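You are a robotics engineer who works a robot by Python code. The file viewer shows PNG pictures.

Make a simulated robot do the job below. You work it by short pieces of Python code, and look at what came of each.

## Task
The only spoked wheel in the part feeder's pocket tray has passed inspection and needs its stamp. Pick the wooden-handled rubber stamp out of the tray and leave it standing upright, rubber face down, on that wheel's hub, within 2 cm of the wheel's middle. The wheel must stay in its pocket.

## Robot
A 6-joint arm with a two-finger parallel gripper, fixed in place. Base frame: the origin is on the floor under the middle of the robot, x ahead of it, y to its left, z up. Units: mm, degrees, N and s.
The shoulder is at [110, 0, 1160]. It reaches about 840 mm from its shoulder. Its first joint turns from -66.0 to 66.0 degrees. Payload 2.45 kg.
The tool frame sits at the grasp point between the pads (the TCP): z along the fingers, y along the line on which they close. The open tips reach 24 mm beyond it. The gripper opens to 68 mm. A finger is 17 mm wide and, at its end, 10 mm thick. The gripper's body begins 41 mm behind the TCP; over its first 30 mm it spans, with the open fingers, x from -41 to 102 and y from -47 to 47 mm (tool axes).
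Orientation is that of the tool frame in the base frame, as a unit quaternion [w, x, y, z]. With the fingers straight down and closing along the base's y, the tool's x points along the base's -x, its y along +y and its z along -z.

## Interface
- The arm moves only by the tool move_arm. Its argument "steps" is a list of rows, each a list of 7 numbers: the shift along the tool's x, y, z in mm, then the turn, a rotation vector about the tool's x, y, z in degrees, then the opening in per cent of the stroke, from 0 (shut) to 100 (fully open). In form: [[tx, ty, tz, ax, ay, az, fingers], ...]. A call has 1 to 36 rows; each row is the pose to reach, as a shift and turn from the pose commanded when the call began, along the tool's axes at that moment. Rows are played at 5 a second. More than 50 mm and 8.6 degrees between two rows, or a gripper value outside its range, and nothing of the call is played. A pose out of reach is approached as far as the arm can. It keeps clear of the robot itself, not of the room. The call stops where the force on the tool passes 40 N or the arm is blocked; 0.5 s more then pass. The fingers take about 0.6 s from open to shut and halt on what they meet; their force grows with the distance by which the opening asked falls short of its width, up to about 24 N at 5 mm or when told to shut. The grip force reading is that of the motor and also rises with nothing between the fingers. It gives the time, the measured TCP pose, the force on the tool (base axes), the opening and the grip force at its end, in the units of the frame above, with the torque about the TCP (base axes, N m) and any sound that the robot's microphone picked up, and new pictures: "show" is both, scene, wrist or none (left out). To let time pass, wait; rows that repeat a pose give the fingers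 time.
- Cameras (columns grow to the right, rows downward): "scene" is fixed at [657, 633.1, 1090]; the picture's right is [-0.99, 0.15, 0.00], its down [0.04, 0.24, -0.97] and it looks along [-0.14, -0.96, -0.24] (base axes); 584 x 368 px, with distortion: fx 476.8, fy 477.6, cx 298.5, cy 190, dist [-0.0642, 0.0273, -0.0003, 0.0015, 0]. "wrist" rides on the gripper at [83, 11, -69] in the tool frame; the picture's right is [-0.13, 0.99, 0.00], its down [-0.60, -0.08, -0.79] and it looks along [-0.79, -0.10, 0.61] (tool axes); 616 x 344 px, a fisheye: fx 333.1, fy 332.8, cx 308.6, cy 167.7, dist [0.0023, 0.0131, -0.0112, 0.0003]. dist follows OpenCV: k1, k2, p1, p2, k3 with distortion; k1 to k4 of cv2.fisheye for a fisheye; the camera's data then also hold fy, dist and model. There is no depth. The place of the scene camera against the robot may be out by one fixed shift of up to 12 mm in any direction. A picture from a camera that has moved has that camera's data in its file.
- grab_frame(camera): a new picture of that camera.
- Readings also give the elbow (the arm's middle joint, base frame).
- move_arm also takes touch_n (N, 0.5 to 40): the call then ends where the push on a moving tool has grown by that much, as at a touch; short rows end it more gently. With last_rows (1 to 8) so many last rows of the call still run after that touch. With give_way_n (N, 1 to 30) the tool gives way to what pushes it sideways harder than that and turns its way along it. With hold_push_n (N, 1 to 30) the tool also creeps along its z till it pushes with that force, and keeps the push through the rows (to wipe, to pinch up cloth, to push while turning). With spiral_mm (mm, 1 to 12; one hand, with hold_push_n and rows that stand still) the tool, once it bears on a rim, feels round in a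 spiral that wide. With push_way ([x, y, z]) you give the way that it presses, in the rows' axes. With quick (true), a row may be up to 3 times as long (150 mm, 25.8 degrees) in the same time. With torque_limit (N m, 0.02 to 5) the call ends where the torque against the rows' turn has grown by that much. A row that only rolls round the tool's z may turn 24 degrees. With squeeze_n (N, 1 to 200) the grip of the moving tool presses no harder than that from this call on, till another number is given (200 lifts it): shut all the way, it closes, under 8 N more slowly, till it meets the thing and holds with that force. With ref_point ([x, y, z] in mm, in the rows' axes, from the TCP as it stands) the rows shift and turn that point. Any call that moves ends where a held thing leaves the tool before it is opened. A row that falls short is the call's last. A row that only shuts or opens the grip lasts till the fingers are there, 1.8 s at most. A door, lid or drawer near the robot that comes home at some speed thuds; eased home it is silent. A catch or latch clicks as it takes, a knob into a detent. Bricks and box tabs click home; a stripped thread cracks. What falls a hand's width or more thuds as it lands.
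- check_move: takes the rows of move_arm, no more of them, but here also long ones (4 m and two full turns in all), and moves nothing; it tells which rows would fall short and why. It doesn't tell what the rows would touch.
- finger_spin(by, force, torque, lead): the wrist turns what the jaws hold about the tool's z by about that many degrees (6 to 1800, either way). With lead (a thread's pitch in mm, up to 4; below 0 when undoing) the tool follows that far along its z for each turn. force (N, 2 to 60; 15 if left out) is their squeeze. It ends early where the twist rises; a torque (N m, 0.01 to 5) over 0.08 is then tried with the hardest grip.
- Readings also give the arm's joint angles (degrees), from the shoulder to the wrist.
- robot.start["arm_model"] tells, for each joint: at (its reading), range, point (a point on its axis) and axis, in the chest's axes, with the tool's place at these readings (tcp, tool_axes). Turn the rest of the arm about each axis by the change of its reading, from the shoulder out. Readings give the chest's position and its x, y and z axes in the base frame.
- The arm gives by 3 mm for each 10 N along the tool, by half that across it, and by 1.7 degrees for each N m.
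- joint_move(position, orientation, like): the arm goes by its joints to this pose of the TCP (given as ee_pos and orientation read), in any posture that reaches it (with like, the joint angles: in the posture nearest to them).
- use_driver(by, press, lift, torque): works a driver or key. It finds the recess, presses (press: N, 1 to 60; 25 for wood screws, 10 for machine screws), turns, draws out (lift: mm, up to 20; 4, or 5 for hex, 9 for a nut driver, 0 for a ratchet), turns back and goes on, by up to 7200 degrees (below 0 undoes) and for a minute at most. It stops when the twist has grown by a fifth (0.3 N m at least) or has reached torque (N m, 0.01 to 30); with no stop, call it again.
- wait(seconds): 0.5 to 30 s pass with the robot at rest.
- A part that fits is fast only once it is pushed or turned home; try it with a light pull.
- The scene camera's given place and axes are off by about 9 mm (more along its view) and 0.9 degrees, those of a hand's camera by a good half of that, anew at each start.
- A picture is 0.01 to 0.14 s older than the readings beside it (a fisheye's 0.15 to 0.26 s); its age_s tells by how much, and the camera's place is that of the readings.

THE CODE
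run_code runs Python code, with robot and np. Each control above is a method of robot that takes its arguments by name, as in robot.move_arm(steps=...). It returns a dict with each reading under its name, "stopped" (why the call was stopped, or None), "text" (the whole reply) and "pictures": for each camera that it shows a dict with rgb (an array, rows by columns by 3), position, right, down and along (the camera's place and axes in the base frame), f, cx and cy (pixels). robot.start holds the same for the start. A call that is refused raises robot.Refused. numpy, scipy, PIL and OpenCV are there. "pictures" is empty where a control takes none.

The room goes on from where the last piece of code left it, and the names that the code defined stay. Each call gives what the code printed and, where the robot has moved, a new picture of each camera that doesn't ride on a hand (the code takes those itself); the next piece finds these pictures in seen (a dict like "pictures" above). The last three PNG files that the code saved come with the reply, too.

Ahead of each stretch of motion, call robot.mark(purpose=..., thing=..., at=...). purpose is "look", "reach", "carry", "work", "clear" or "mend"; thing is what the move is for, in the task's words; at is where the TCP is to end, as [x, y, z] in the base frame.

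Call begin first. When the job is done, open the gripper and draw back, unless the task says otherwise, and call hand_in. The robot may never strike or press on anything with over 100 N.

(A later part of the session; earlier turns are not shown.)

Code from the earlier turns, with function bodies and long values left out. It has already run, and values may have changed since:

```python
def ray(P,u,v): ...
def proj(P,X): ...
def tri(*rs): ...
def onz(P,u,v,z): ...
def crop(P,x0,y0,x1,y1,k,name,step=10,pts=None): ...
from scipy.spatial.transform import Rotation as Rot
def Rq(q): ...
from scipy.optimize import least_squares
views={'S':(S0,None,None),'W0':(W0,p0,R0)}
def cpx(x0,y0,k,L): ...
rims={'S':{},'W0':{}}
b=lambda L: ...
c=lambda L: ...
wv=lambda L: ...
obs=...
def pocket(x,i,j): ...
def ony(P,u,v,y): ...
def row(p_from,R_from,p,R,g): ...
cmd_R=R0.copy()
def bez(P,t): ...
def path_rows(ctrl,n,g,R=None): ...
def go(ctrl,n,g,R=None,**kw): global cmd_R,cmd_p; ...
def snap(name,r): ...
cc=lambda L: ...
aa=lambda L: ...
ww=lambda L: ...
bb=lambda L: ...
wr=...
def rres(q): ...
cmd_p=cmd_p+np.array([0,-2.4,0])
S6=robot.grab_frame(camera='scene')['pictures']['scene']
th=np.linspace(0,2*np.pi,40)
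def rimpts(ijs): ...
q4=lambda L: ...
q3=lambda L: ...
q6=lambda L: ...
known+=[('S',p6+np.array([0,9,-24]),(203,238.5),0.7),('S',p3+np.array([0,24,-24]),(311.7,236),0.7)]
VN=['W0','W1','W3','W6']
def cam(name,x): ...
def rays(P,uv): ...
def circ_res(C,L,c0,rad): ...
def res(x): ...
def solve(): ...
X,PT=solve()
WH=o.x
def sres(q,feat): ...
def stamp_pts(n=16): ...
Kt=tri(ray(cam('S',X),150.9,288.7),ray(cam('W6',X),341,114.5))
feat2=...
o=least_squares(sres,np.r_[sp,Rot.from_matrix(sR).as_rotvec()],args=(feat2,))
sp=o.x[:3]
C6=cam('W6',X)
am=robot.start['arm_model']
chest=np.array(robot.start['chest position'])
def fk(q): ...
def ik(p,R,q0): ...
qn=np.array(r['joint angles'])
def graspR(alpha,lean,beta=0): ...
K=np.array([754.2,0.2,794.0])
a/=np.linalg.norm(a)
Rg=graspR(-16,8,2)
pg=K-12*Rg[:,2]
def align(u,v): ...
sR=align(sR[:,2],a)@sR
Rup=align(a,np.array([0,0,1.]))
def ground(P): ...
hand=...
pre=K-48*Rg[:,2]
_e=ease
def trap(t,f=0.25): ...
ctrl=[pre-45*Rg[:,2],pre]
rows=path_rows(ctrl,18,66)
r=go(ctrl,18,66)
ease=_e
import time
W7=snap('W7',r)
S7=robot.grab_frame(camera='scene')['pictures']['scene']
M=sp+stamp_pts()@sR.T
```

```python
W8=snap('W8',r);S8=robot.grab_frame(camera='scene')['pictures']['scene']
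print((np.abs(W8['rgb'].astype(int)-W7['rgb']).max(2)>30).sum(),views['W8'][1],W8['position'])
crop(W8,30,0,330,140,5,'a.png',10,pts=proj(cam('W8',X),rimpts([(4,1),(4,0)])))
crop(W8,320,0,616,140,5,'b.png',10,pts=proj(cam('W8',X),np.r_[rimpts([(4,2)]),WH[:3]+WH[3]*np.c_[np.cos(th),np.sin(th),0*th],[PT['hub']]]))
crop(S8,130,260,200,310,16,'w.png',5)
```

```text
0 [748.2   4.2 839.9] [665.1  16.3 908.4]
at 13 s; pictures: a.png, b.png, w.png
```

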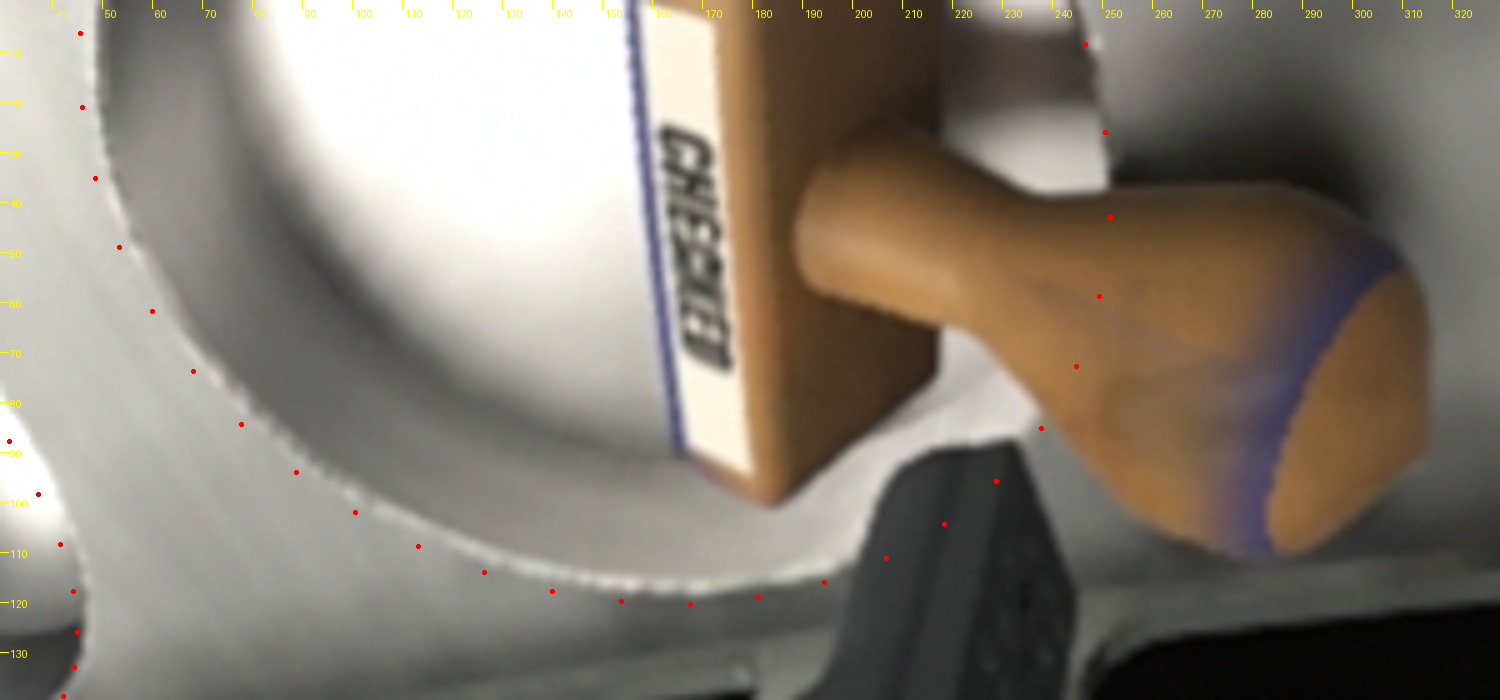

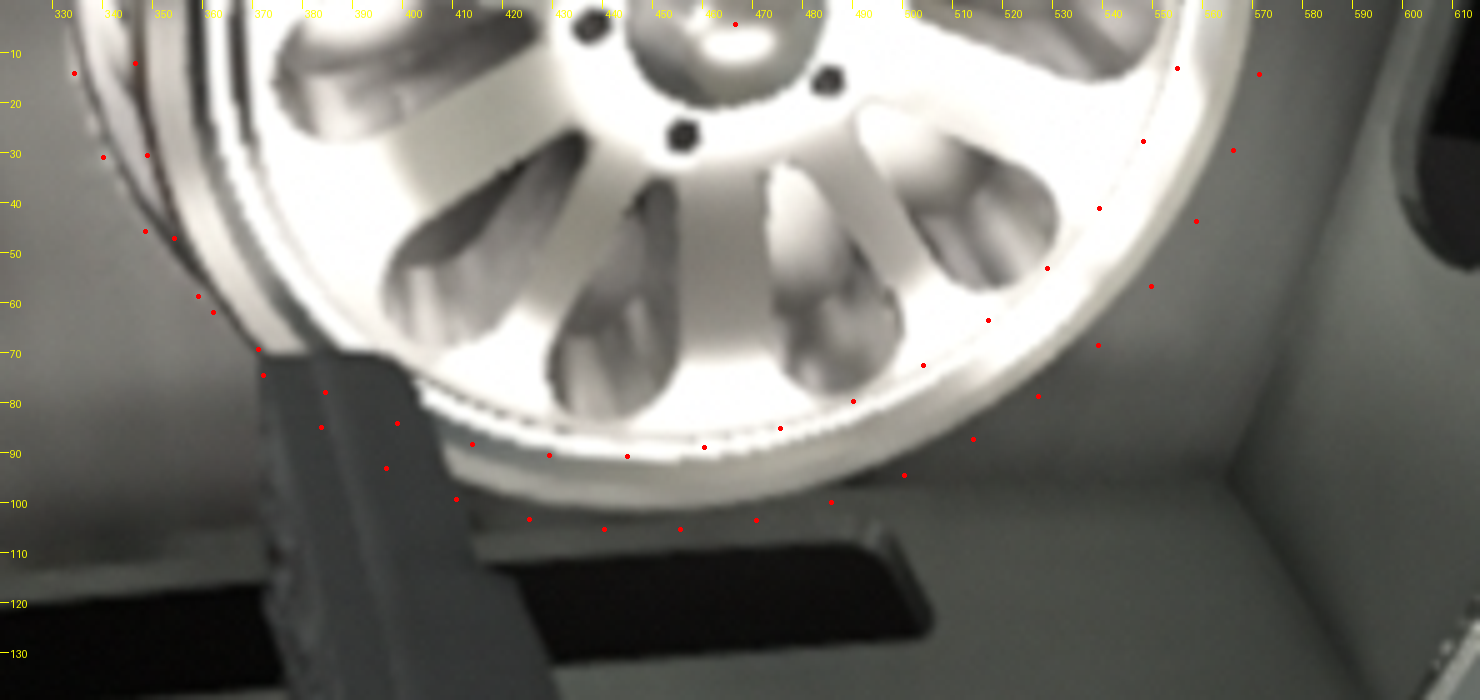

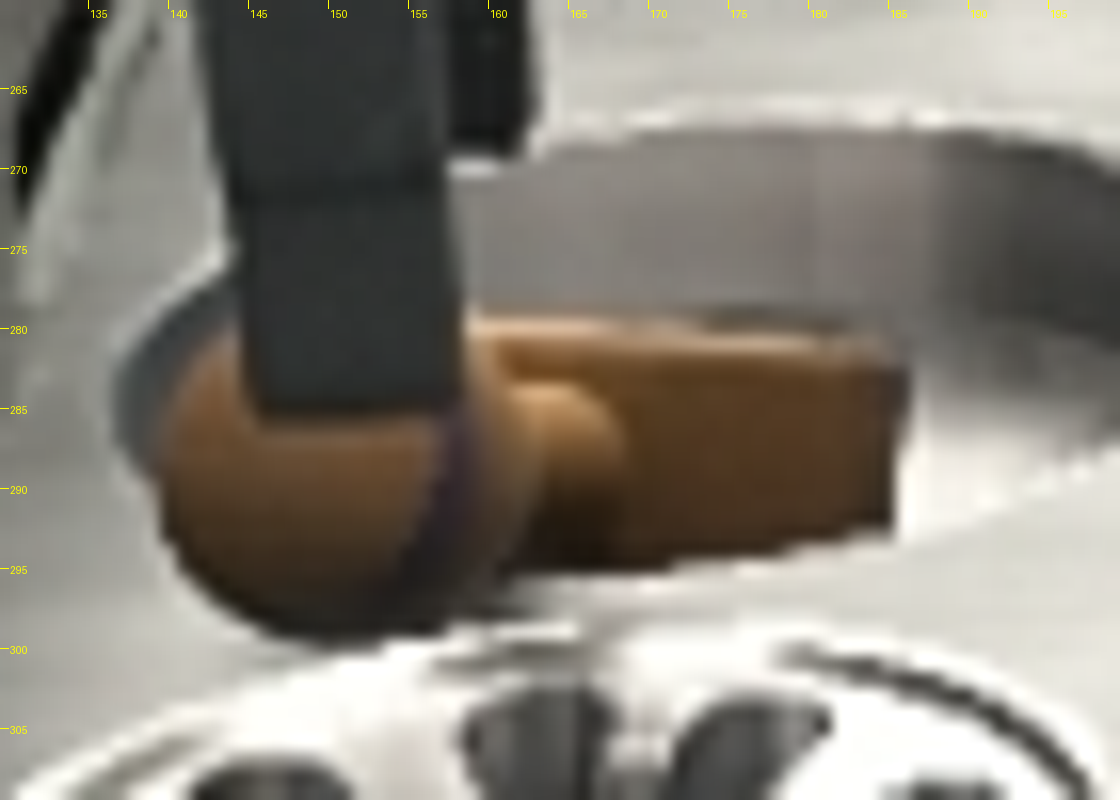

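```python
q8=lambda L:cpx(30,0,5,L);q9=lambda L:cpx(320,0,5,L)
rims['W8']={(4,1):q8([(96,80),(205,375),(400,520),(670,586),(820,572),(1110,150),(1085,20)]),(4,2):q9([(75,40),(130,195)]),(4,0):q8([(88,600),(40,470)])}
l6=q6([(610,444),(680,518),(797,473)]);l8=q9([(590,25),(682,136),(828,81)])
obs['lugA']={'W6':l6[0],'W8':l8[0],'S':(163,313)};obs['lugB']={'W6':l6[1],'W8':l8[1],'S':(152.5,320.8)};obs['lugC']={'W6':l6[2],'W8':l8[2]}
if 'W8' not in VN: VN.append('W8');known+=[('S',views['W8'][1]+np.array([0,31.5,-24]),(151.7,285.3),0.7)]
X,PT=solve()
wr['W8']=q9([(148,100),(660,510),(1000,410),(1240,80),(1150,260),(230,300)])
o=least_squares(lambda q:np.concatenate([circ_res(cam(n,X),L,q[:3],q[3]) for n,L in wr.items()]),[732,76,787,52]);print('wheel',o.x,np.abs(o.fun).max());WH=o.x
feat3=[('W8',(-13.2,-29,0),(164.5,90)),('W8',(-13.7,-29.5,16),(184.5,100.5)),('W8',(13.7,-29.5,16),(217.5,74)),('W8',(0,0,16.3),(201.5,40)),('W8',(0,0,78),(315,90)),('S',(-13.7,29.5,16),(183.8,282)),('S',(0,0,16.3),(163.3,289.3))]+2*[('S',(0,0,62.5),(150.9,288.7)),('W8',(0,0,62.5),(281.5,73.5))]
o=least_squares(sres,np.r_[sp,Rot.from_matrix(sR).as_rotvec()],args=(feat3,));print(o.fun)
sp=o.x[:3];sR=Rot.from_rotvec(o.x[3:]).as_matrix();K=sp+62.5*sR[:,2];a=sR[:,2]
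print(sp,'knob',K,'elev',np.degrees(np.arcsin(sR[2,2])),'az',np.degrees(np.arctan2(sR[1,2],sR[0,2])),sR[:,1])
M=sp+stamp_pts()@sR.T
crop(W8,140,0,330,130,7,'a.png',10,pts=proj(cam('W8',X),M))
crop(S6,120,255,215,320,10,'b.png',5,pts=proj(cam('S',X),M))
```

```text
rms 0.7108486497184441 max 3.7956938003508998
scene [-0.1  -0.33 -1.19 -6.24  5.44 -0.44] wrist [-0.33 -0.16  0.54 -8.9   0.02  3.62] [0.06 0.07 0.11 0.55 0.42 0.68]
tray [ 485.06 -218.28  773.59    0.06  123.77  145.41   54.81   35.33] [0.49 0.64 0.53 0.11 0.25 0.31 0.12 0.44]
{'W0': array([-0.17, -0.41, -0.6 ]), 'W1': array([-1.63, -0.58,  2.37]), 'W3': array([ 0.39,  0.11, -0.66]), 'W6': array([-0.35,  0.41, -0.49]), 'W8': array([0.23, 0.07, 1.78])}
screw [ 480.51 -325.52  816.77] [0.76 0.92 0.74]
sc1 [ 729.95 -325.55  816.14] [1.53 1.32 1.18]
sc2 [ 770.3  -325.63  816.57] [1.12 1.38 0.93]
r1 [ 478.32 -366.53  825.39] [0.94 1.07 0.99]
r2 [ 610.14 -366.28  825.28] [1.5  1.18 1.2 ]
r3 [ 749.81 -365.24  824.32] [1.67 1.41 1.28]
estop [ 329.01 -386.11  910.73] [1.65 2.53 3.19]
green [ 377.56 -388.74  890.19] [1.16 1.28 1.44]
hub [732.4   72.41 783.5 ] [1.32 1.23 1.24]
bc_xp_ym [ 499.03 -248.26  767.54] [0.96 0.77 1.23]
bc_xm_yp [ 470.46 -188.07  766.91] [0.82 0.75 1.22]
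knob [ 485.5  -218.69  812.56] [1.8  0.78 1.77]
bc_xp_yp [ 498.96 -187.95  767.72] [0.92 0.77 1.27]
bc_xm_ym [ 473.29 -249.3   761.72] [1.3  0.78 2.15]
lugA [732.04  59.6  785.99] [0.78 0.8  1.03]
lugB [744.79  70.34 782.5 ] [0.78 0.82 0.9 ]
lugC [739.45  83.99 781.87] [1.68 1.53 2.61]
pockets [732.45 -72.64 773.59] [732.31  72.77 773.59]
tips [-0.02 -0.74 -0.07  1.35 -0.18 -1.23 -0.01  1.7 ] known [-0.03  0.47 -0.15  0.19  0.44 -0.02 -0.29 -0.4   0.34  0.15  0.25 -0.2  -0.5   0.31]
wheel [732.87  73.45 789.25  50.29] 1.4352991294661677
[-0.46 -1.37  0.36  0.49  0.74  0.68 -1.48 -0.07 -0.6  -1.23 -0.59  0.06  0.34  0.66 -0.01 -0.16  0.65  0.74 -0.01 -0.16  0.65  0.74]
[739.29 -59.17 762.87] knob [755.85  -6.55 792.25] elev 28.035109087451342 az 72.5332361460503 [-0.95  0.3  -0.  ]
at 13 s; pictures: a.png, b.png
```

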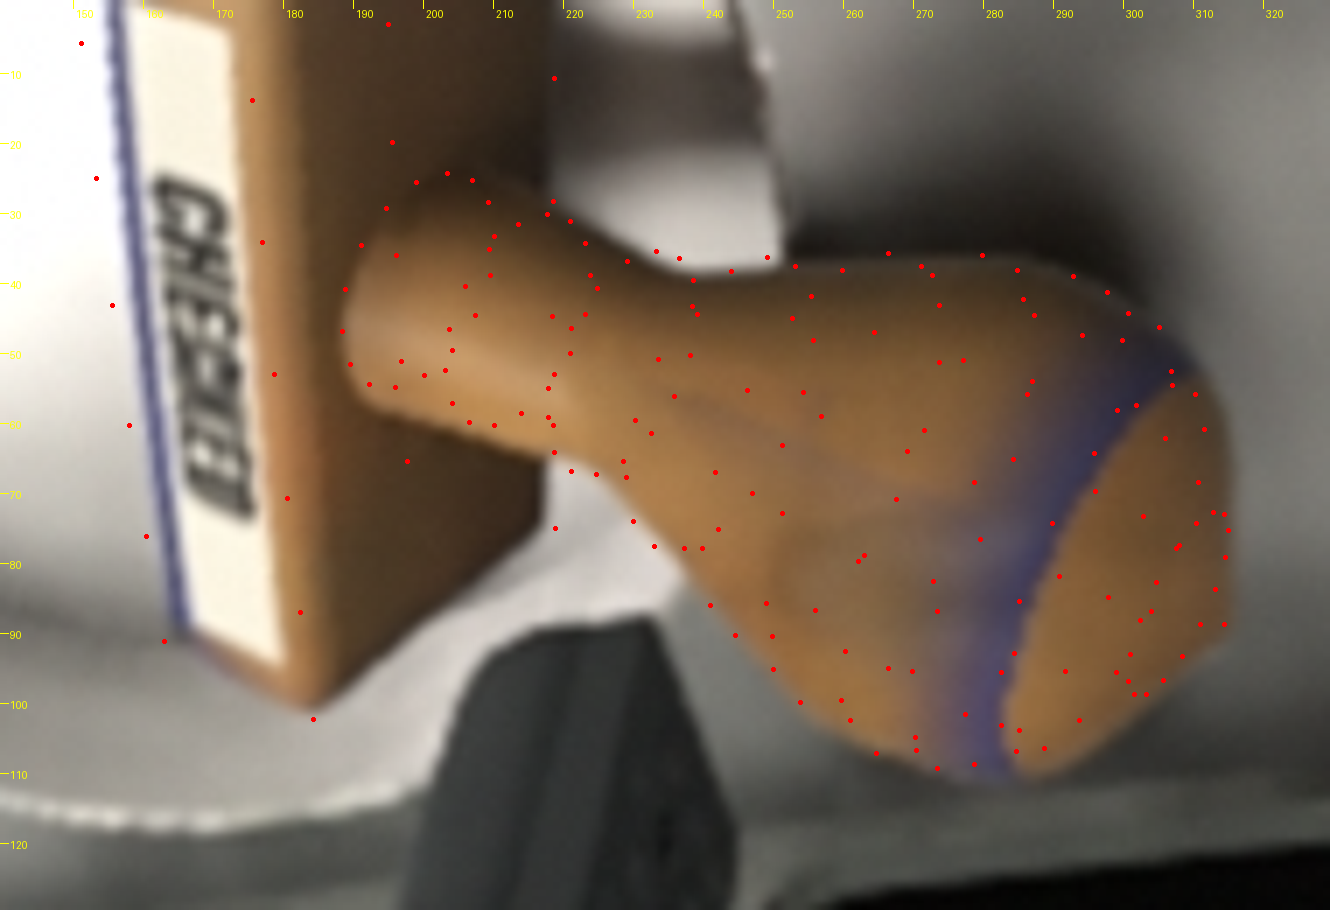

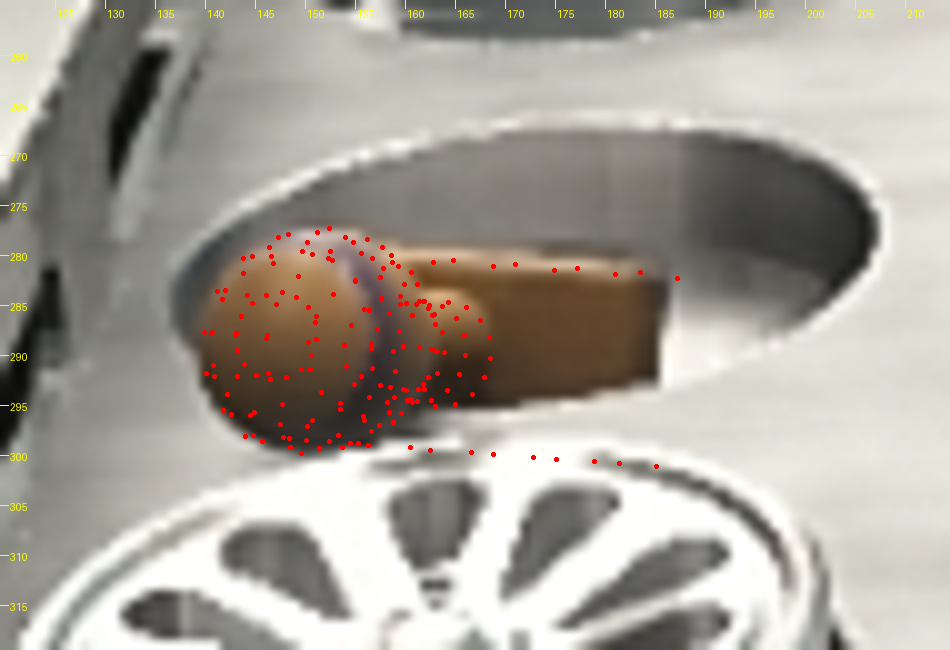

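```python
G=sp+63.5*a
Rg=graspR(-21,8,2);pg=G-12*Rg[:,2]
F=np.array([pg+Rg@[x,y,z] for x in(-8.5,8.5) for y in(-33,-22,22,33) for z in(24,20,16,12,8)]);low=F[F[:,2]<791]
print('offeq',np.degrees(np.arcsin(Rg[:,1]@a)),'minz',F[:,2].min(),'maxx',F[:,0].max(),'wheel clr',np.linalg.norm(low[:,:2]-WH[:2],axis=1).min()-WH[3],ik(pg,Rg,qn))
robot.mark(purpose='mend',thing='wooden-handled rubber stamp',at=[float(v) for v in pg])
pre=G-44*Rg[:,2]
ease=trap
rows=path_rows([pre],18,66,Rg);print(np.round(rows[-1],1),robot.check_move(steps=rows)['text'])
r=go([pre],18,66,R=Rg)
ease=_e
time.sleep(0.6)
W9=snap('W9',r);S9=robot.grab_frame(camera='scene')['pictures']['scene']
print(cmd_p,Rot.from_matrix(cmd_R.T@Rq(r['orientation'])).as_rotvec(degrees=True))
crop(W9,200,0,430,220,5,'a.png',10,pts=proj(cam('W9',X),np.r_[M,[K]]))
crop(S9,100,220,215,320,10,'b.png',10,pts=proj(cam('S',X),[K]+[cmd_p+cmd_R@[8.5,y,24] for y in(-23.4,23.4)]))
```

```text
offeq 0.6615713154491384 minz 775.957595420891 maxx 791.1162665321746 wheel clr 9.390826625051808 (array([ -0.87,  89.22,  -0.  ,  32.53,  -6.15,  51.74, 115.55]), np.float64(1.0231815394945443e-12))
[ -2.7  -5.7   5.3  -3.8  -9.  110.8  66. ] every row is in reach
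time_s: 16.9
ee_pos: [752.7, -1.7, 836.4]
orientation: [0.066, 0.823, 0.564, 0.024]
force: [-0.1, 0.5, -0.1]
moment: [0.02, 0.0, 0.03]
opening: 45.1
gripper_force: 0.0
joint angles: [-1.2, 82.4, 0.0, 40.5, -6.2, 50.7, 116.0]
elbow: [427.2, 8.2, 1172.5]
joints allow a turn about the tool's z of: [50.0, -280.0]
chest position: [109.9, 0.4, 1160.2]
chest axes: [[1.0, 0.0, 0.0], [0.0, 1.0, 0.0], [0.0, 0.0, 1.0]]
[750.95  -2.08 836.27] [ 0.2  -0.02  0.01]
at 17 s; pictures: scene, w.png, a.png, b.png
```

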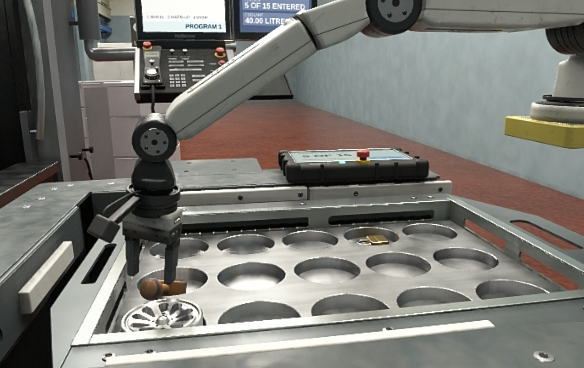

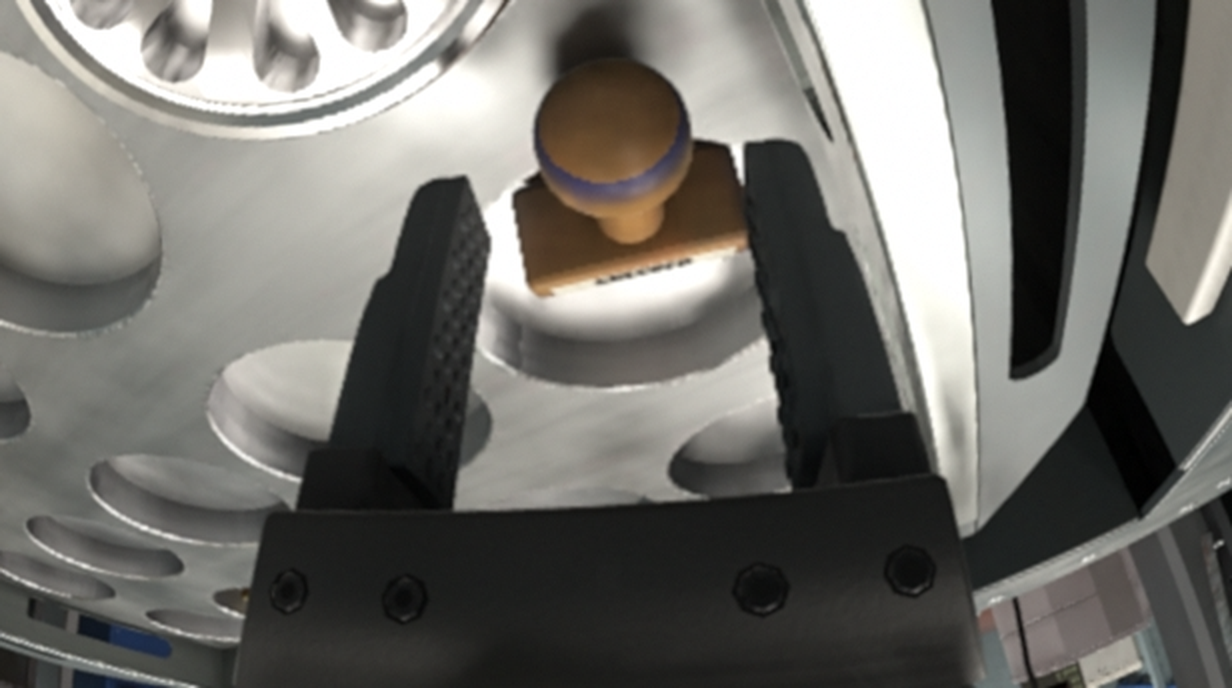

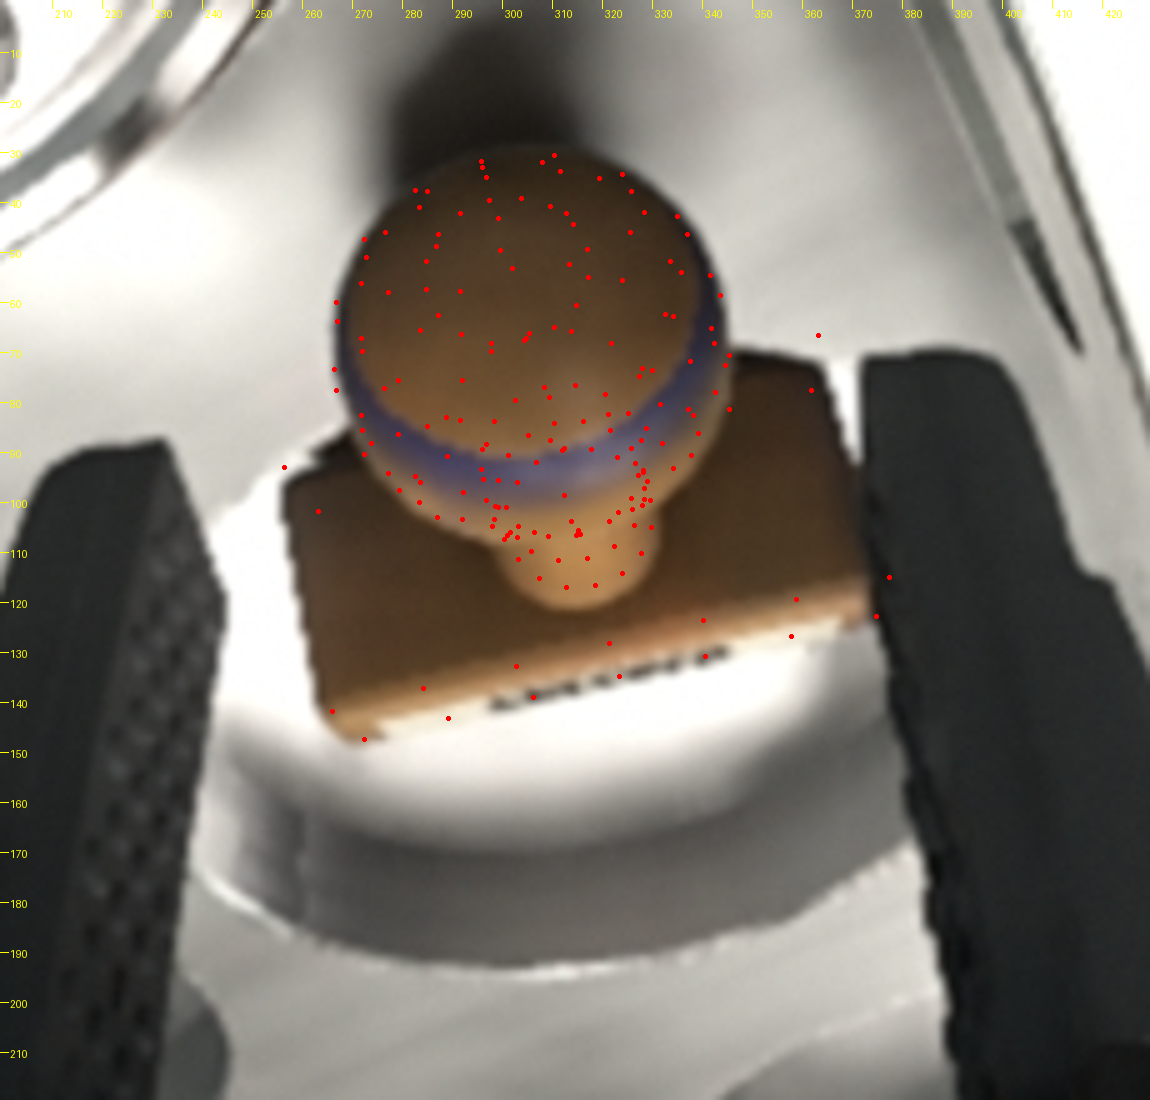

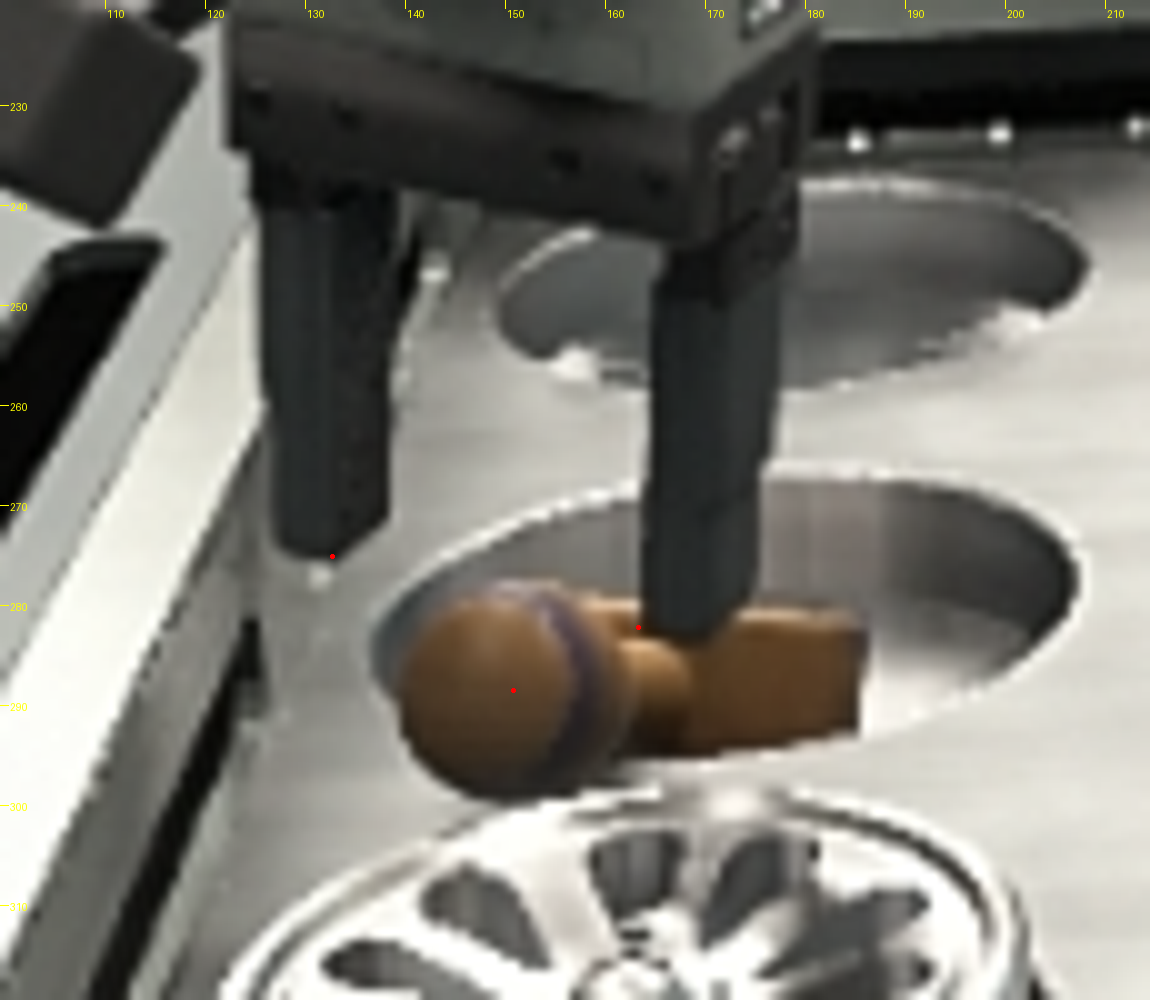

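```python
def toolcam(name='W0'):
    C=cam(name,X);_,p,R=views[name];Q=dict(C)
    for k in('right','down','along'):Q[k]=R.T@C[k]
    Q['position']=np.array([83,11.3,-68.8])+X[9:12];return Q
TC=toolcam()
o_,d_=ray(TC,306.3,68.5);print('knob in tool',o_+d_*15.9/np.sin(39.4/333),onz(TC,306.3,68.5,44))
o_,d_=ray(TC,304,148);print('first grip',o_+d_*15.9/np.sin(52.5/333))
robot.mark(purpose='mend',thing='wooden-handled rubber stamp',at=[float(v) for v in pg])
r=go([pg],6,66,touch_n=4)
time.sleep(0.6)
W10=snap('W10',r);S10=robot.grab_frame(camera='scene')['pictures']['scene']
crop(W10,200,0,430,220,5,'a.png',10,pts=proj(TC,[[0,0,12]]))
crop(S10,100,220,215,320,10,'b.png',10)
```

```text
knob in tool [-3.39  0.36 44.45] [-3.08  0.41 44.  ]
first grip [-1.7  -0.19  0.99]
time_s: 18.8
ee_pos: [754.6, -4.7, 803.3]
orientation: [0.066, 0.822, 0.565, 0.024]
force: [0.0, 0.0, 2.5]
moment: [0.03, 0.04, 0.01]
opening: 45.1
gripper_force: 0.0
joint angles: [-0.9, 89.8, 0.0, 31.5, -6.0, 52.4, 115.4]
elbow: [428.0, 5.4, 1133.8]
joints allow a turn about the tool's z of: [50.0, -280.0]
chest position: [109.9, 0.4, 1160.2]
chest axes: [[1.0, 0.0, 0.0], [0.0, 1.0, 0.0], [0.0, 0.0, 1.0]]
at 19 s; pictures: scene, w.png, a.png, b.png
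```

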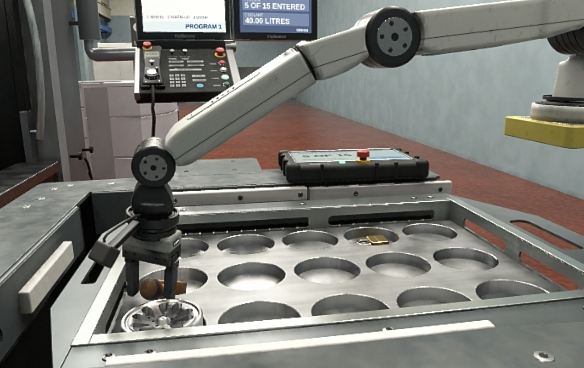

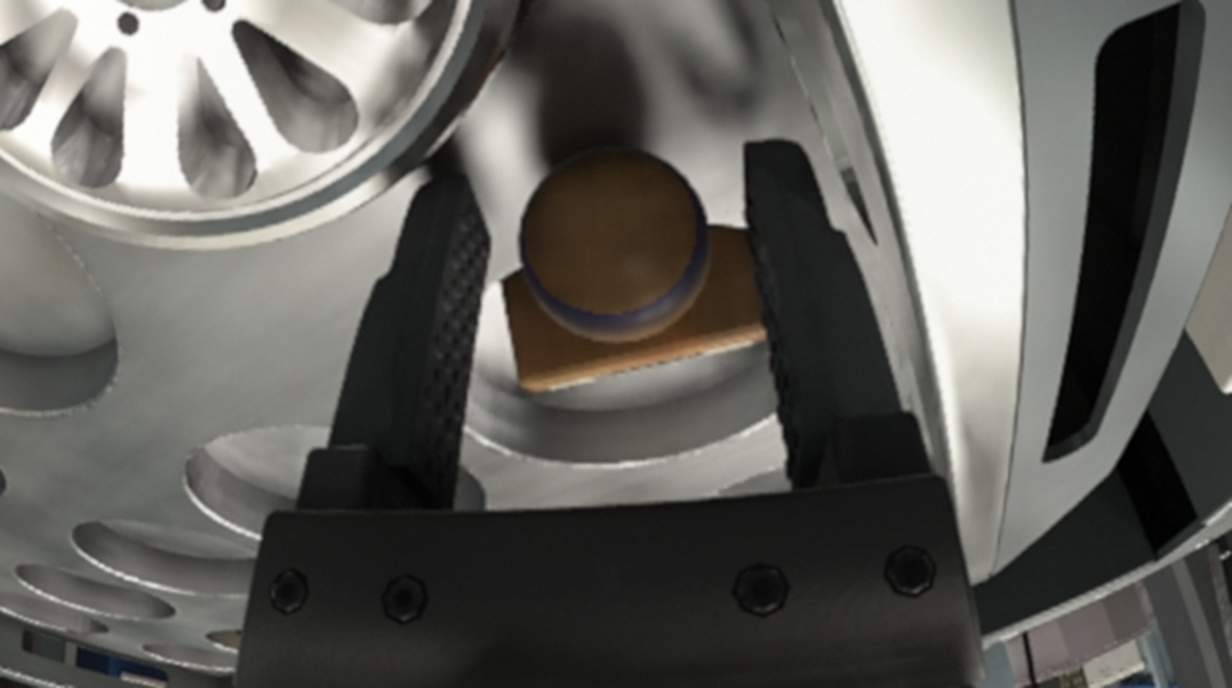

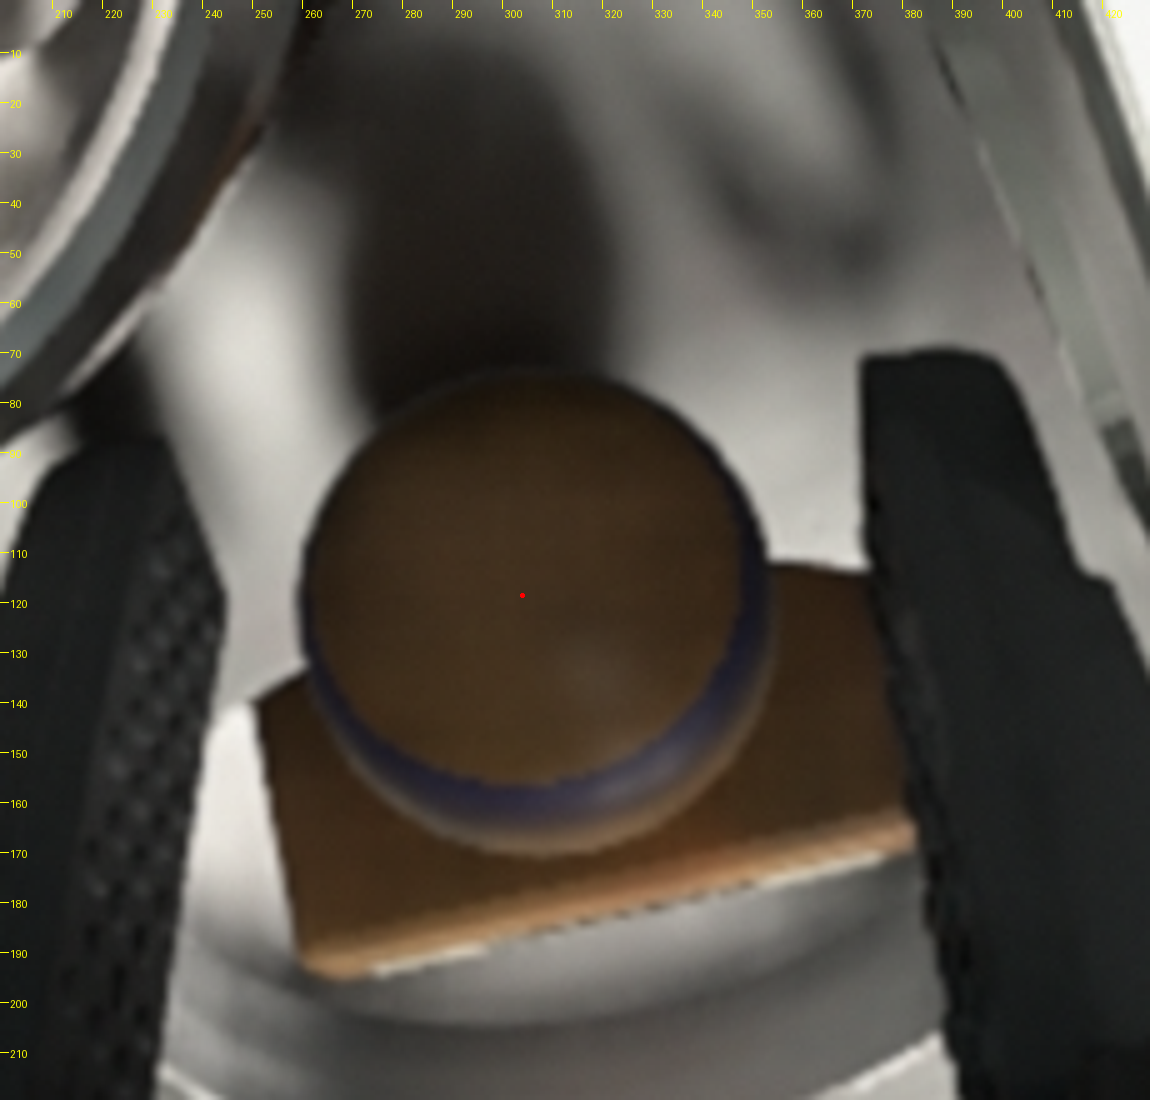

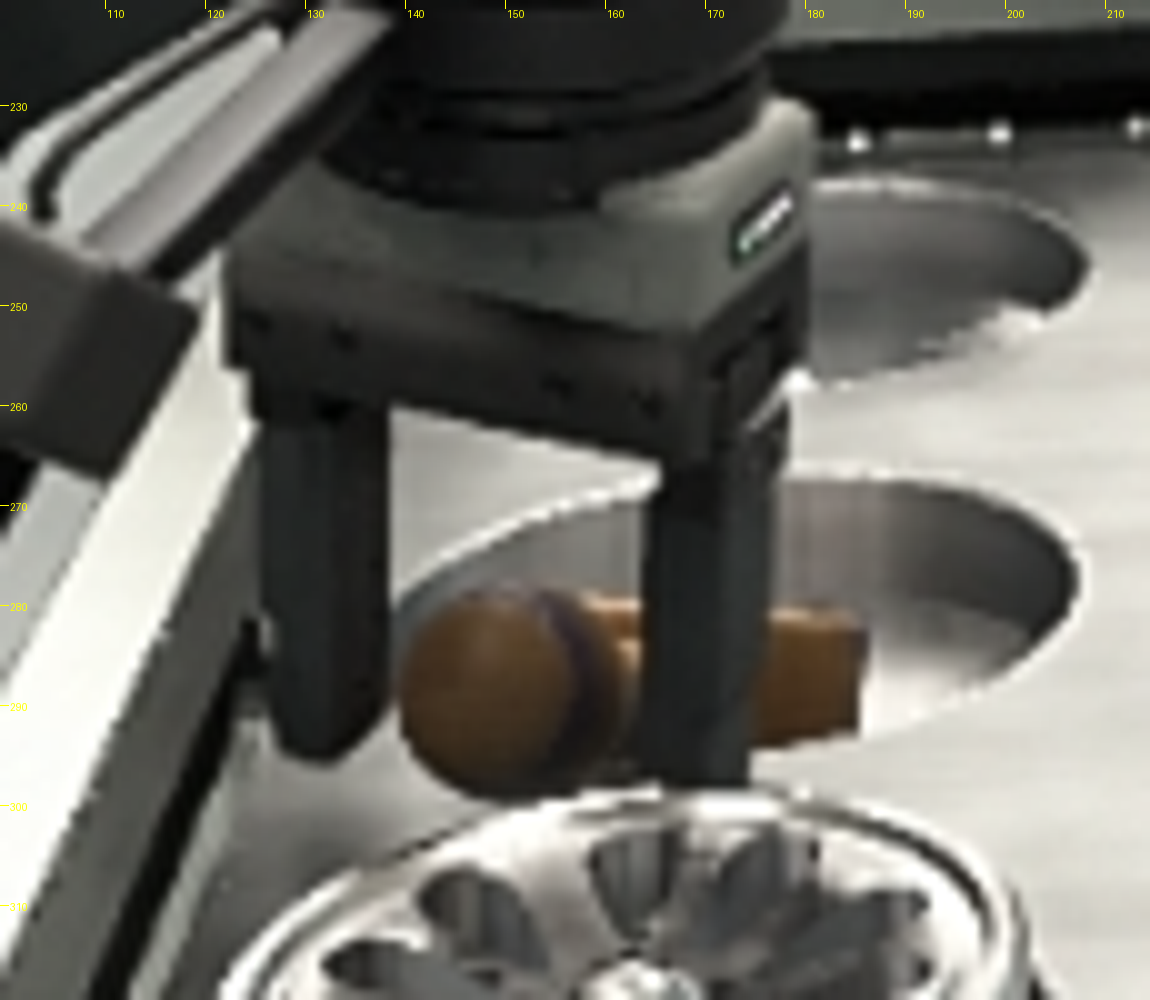

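```python
o_,d_=ray(TC,307,121.7);print('knob in tool',o_+d_*15.9/np.sin(47.8/333))
robot.mark(purpose='mend',thing='wooden-handled rubber stamp',at=[float(v) for v in cmd_p+cmd_R@[-2.6,0.6,-0.8]])
dlt=[-2.6,0.6,-0.8]
r=robot.move_arm(steps=[dlt+[0,0,0,58],dlt+[0,0,0,0],dlt+[0,0,0,0]],squeeze_n=12);print(r['text'])
cmd_p=cmd_p+cmd_R@np.array(dlt)
time.sleep(0.6)
W11=snap('W11',r);S11=robot.grab_frame(camera='scene')['pictures']['scene']
crop(W11,200,0,430,220,5,'a.png',10,pts=proj(TC,[[0,0,13]]))
crop(S11,100,220,215,320,10,'b.png',10)
```

```text
knob in tool [-3.31  0.55 13.85]
time_s: 20.1
ee_pos: [756.0, -6.6, 804.1]
orientation: [0.068, 0.822, 0.565, 0.026]
force: [-0.1, 0.6, -0.7]
mean force: [-0.09, -0.12, 0.31]
moment: [-0.02, -0.01, 0.04]
opening: 30.5
gripper_force: 12.0
joint angles: [-0.6, 89.2, 0.0, 32.5, -6.0, 51.5, 115.2]
elbow: [426.2, 2.1, 1135.3]
joints allow a turn about the tool's z of: [50.0, -280.0]
chest position: [109.9, 0.4, 1160.2]
chest axes: [[1.0, 0.0, 0.0], [0.0, 1.0, 0.0], [0.0, 0.0, 1.0]]
at 20 s; pictures: scene, w.png, a.png, b.png
```

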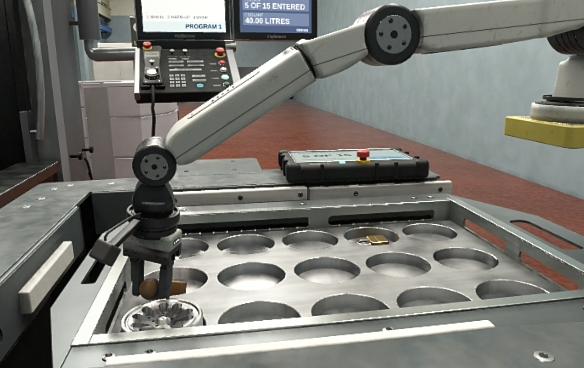

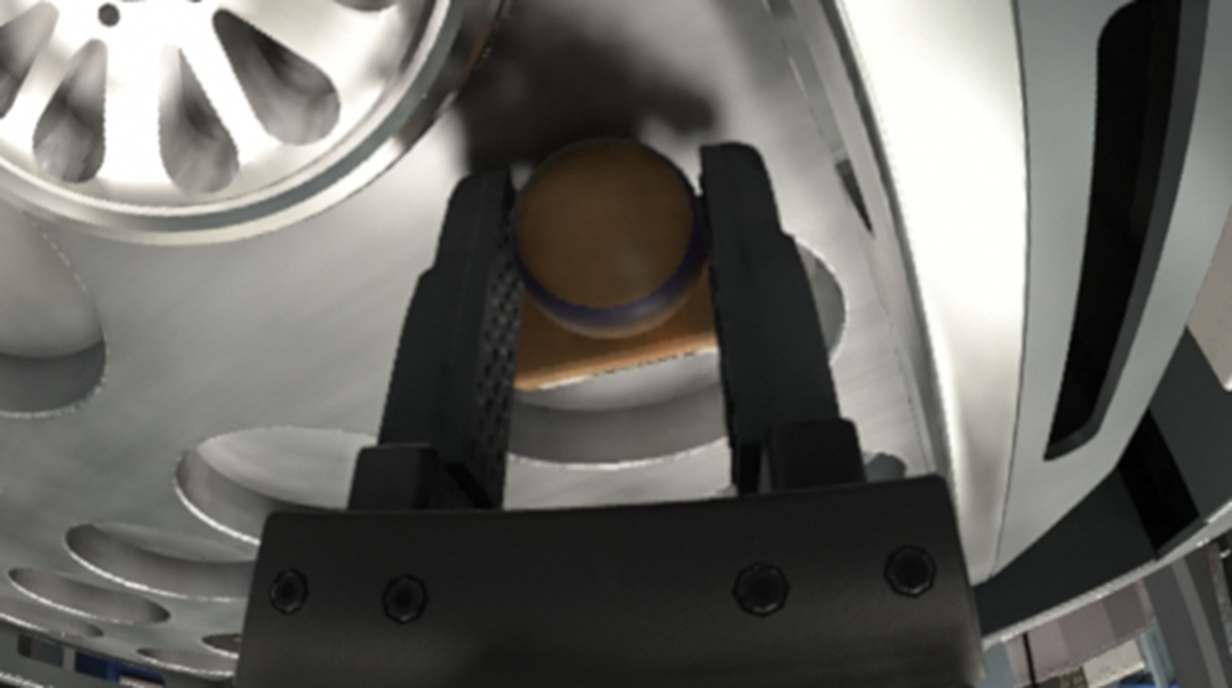

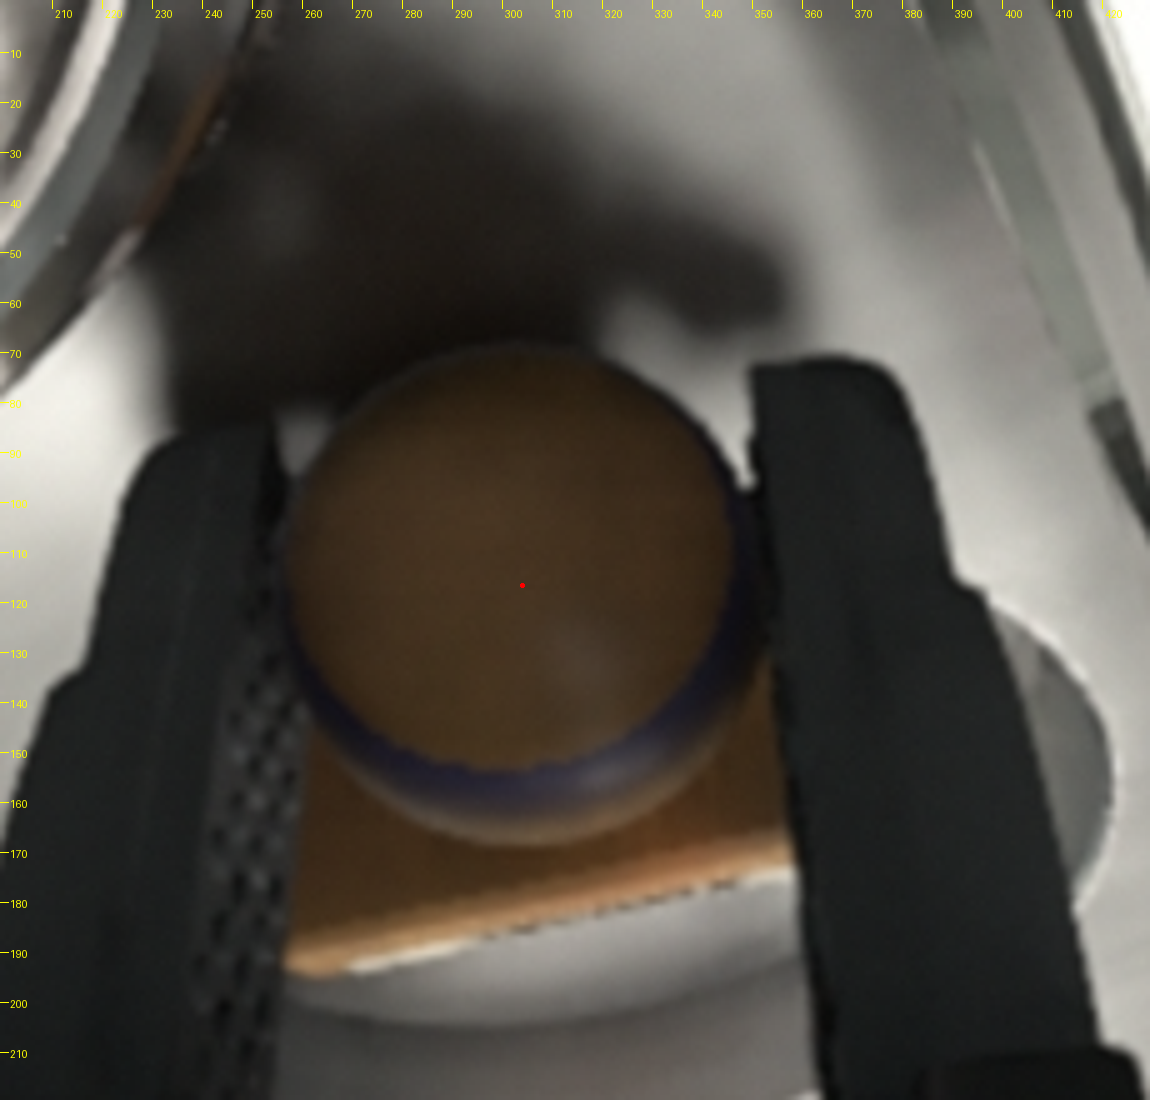

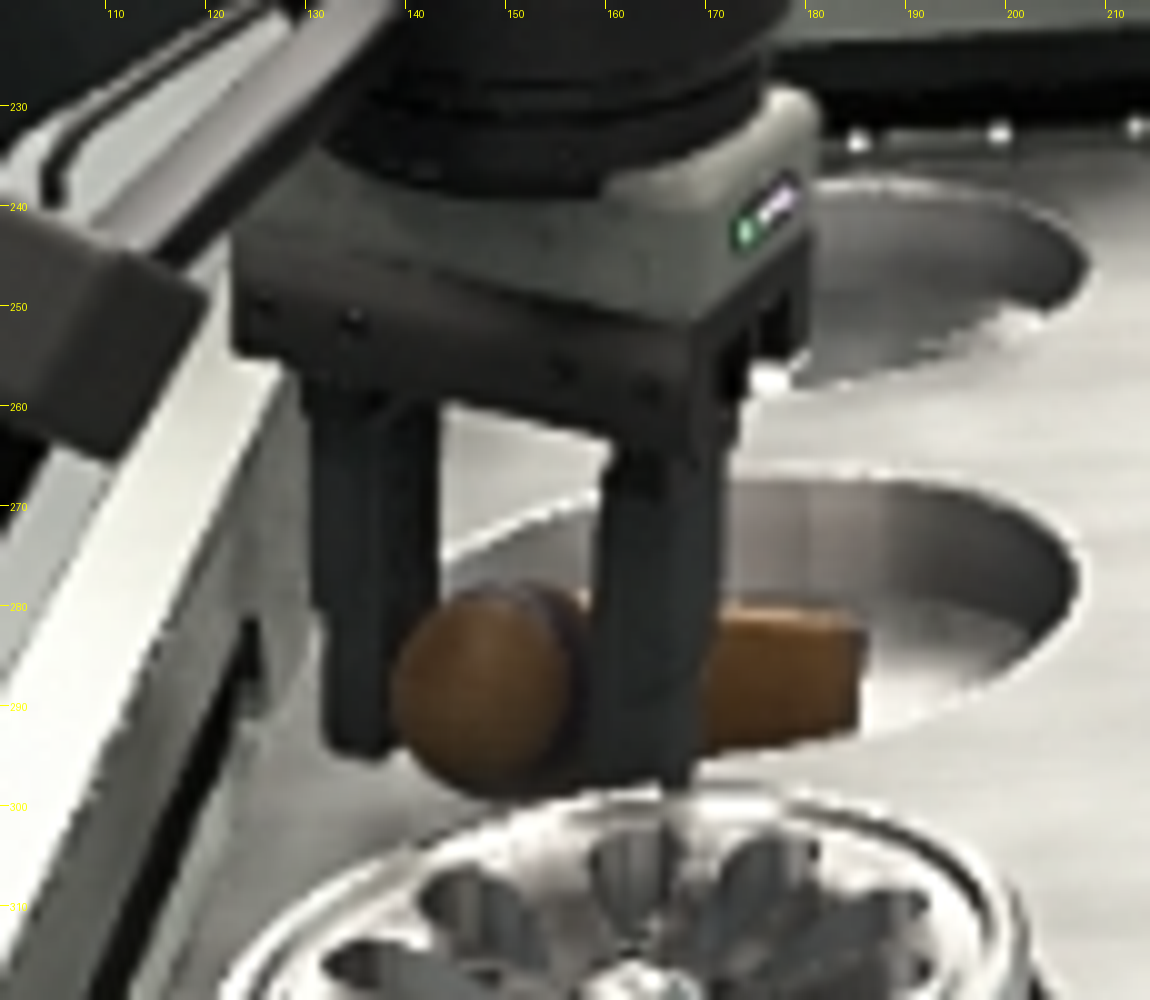

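```python
kt=np.array([-0.7,0,13.0])
Kw=cmd_p+cmd_R@kt;a=Kw-sp;print(np.linalg.norm(a));a/=np.linalg.norm(a);sR=align(sR[:,2],a)@sR;print(Kw,a)
sRt=cmd_R.T@sR
Rup=align(a,np.array([0,0,1.]));Rf=Rup@cmd_R
rv=Rot.from_matrix(cmd_R.T@Rf).as_rotvec()
R1=cmd_R@Rot.from_rotvec(rv*0.28).as_matrix();k1=Kw+[-3,-6,32]
loc=(stamp_pts()-[0,0,62.5])@sRt.T
for s_ in np.linspace(0,1,6):
    P=Kw+(k1-Kw)*s_+loc@(cmd_R@Rot.from_rotvec(rv*0.28*s_).as_matrix()).T;print(round((P[:,2]-ground(P)).min(),1),end=' ')
robot.mark(purpose='carry',thing='wooden-handled rubber stamp',at=[float(v) for v in np.array([WH[0],WH[1],849])-Rf@kt])
r=go([k1-R1@kt],6,0,R=R1)
time.sleep(0.5)
W12=snap('W12',r);S12=robot.grab_frame(camera='scene')['pictures']['scene']
crop(W12,200,0,430,220,5,'a.png',10,pts=proj(TC,[[0,0,13]]))
crop(S12,100,220,215,320,10,'b.png',10,pts=proj(cam('S',X),k1+loc[-28:]@R1.T))
```

```text
60.57685653775237
[755.5   -9.01 792.72] [0.27 0.83 0.49]
-2.1 1.5 5.4 9.4 13.6 17.9 time_s: 21.8
ee_pos: [750.1, -16.6, 837.7]
orientation: [-0.025, 0.822, 0.551, 0.142]
force: [0.7, -0.4, -0.1]
moment: [-0.01, 0.0, -0.03]
opening: 30.3
gripper_force: 11.2
joint angles: [4.8, 79.0, 0.0, 48.3, 18.2, 43.1, 95.1]
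elbow: [427.2, -25.8, 1191.0]
joints allow a turn about the tool's z of: [70.0, -260.0]
chest position: [109.9, 0.4, 1160.2]
chest axes: [[1.0, 0.0, 0.0], [0.0, 1.0, 0.0], [0.0, 0.0, 1.0]]
at 22 s; pictures: scene, w.png, a.png, b.png
```

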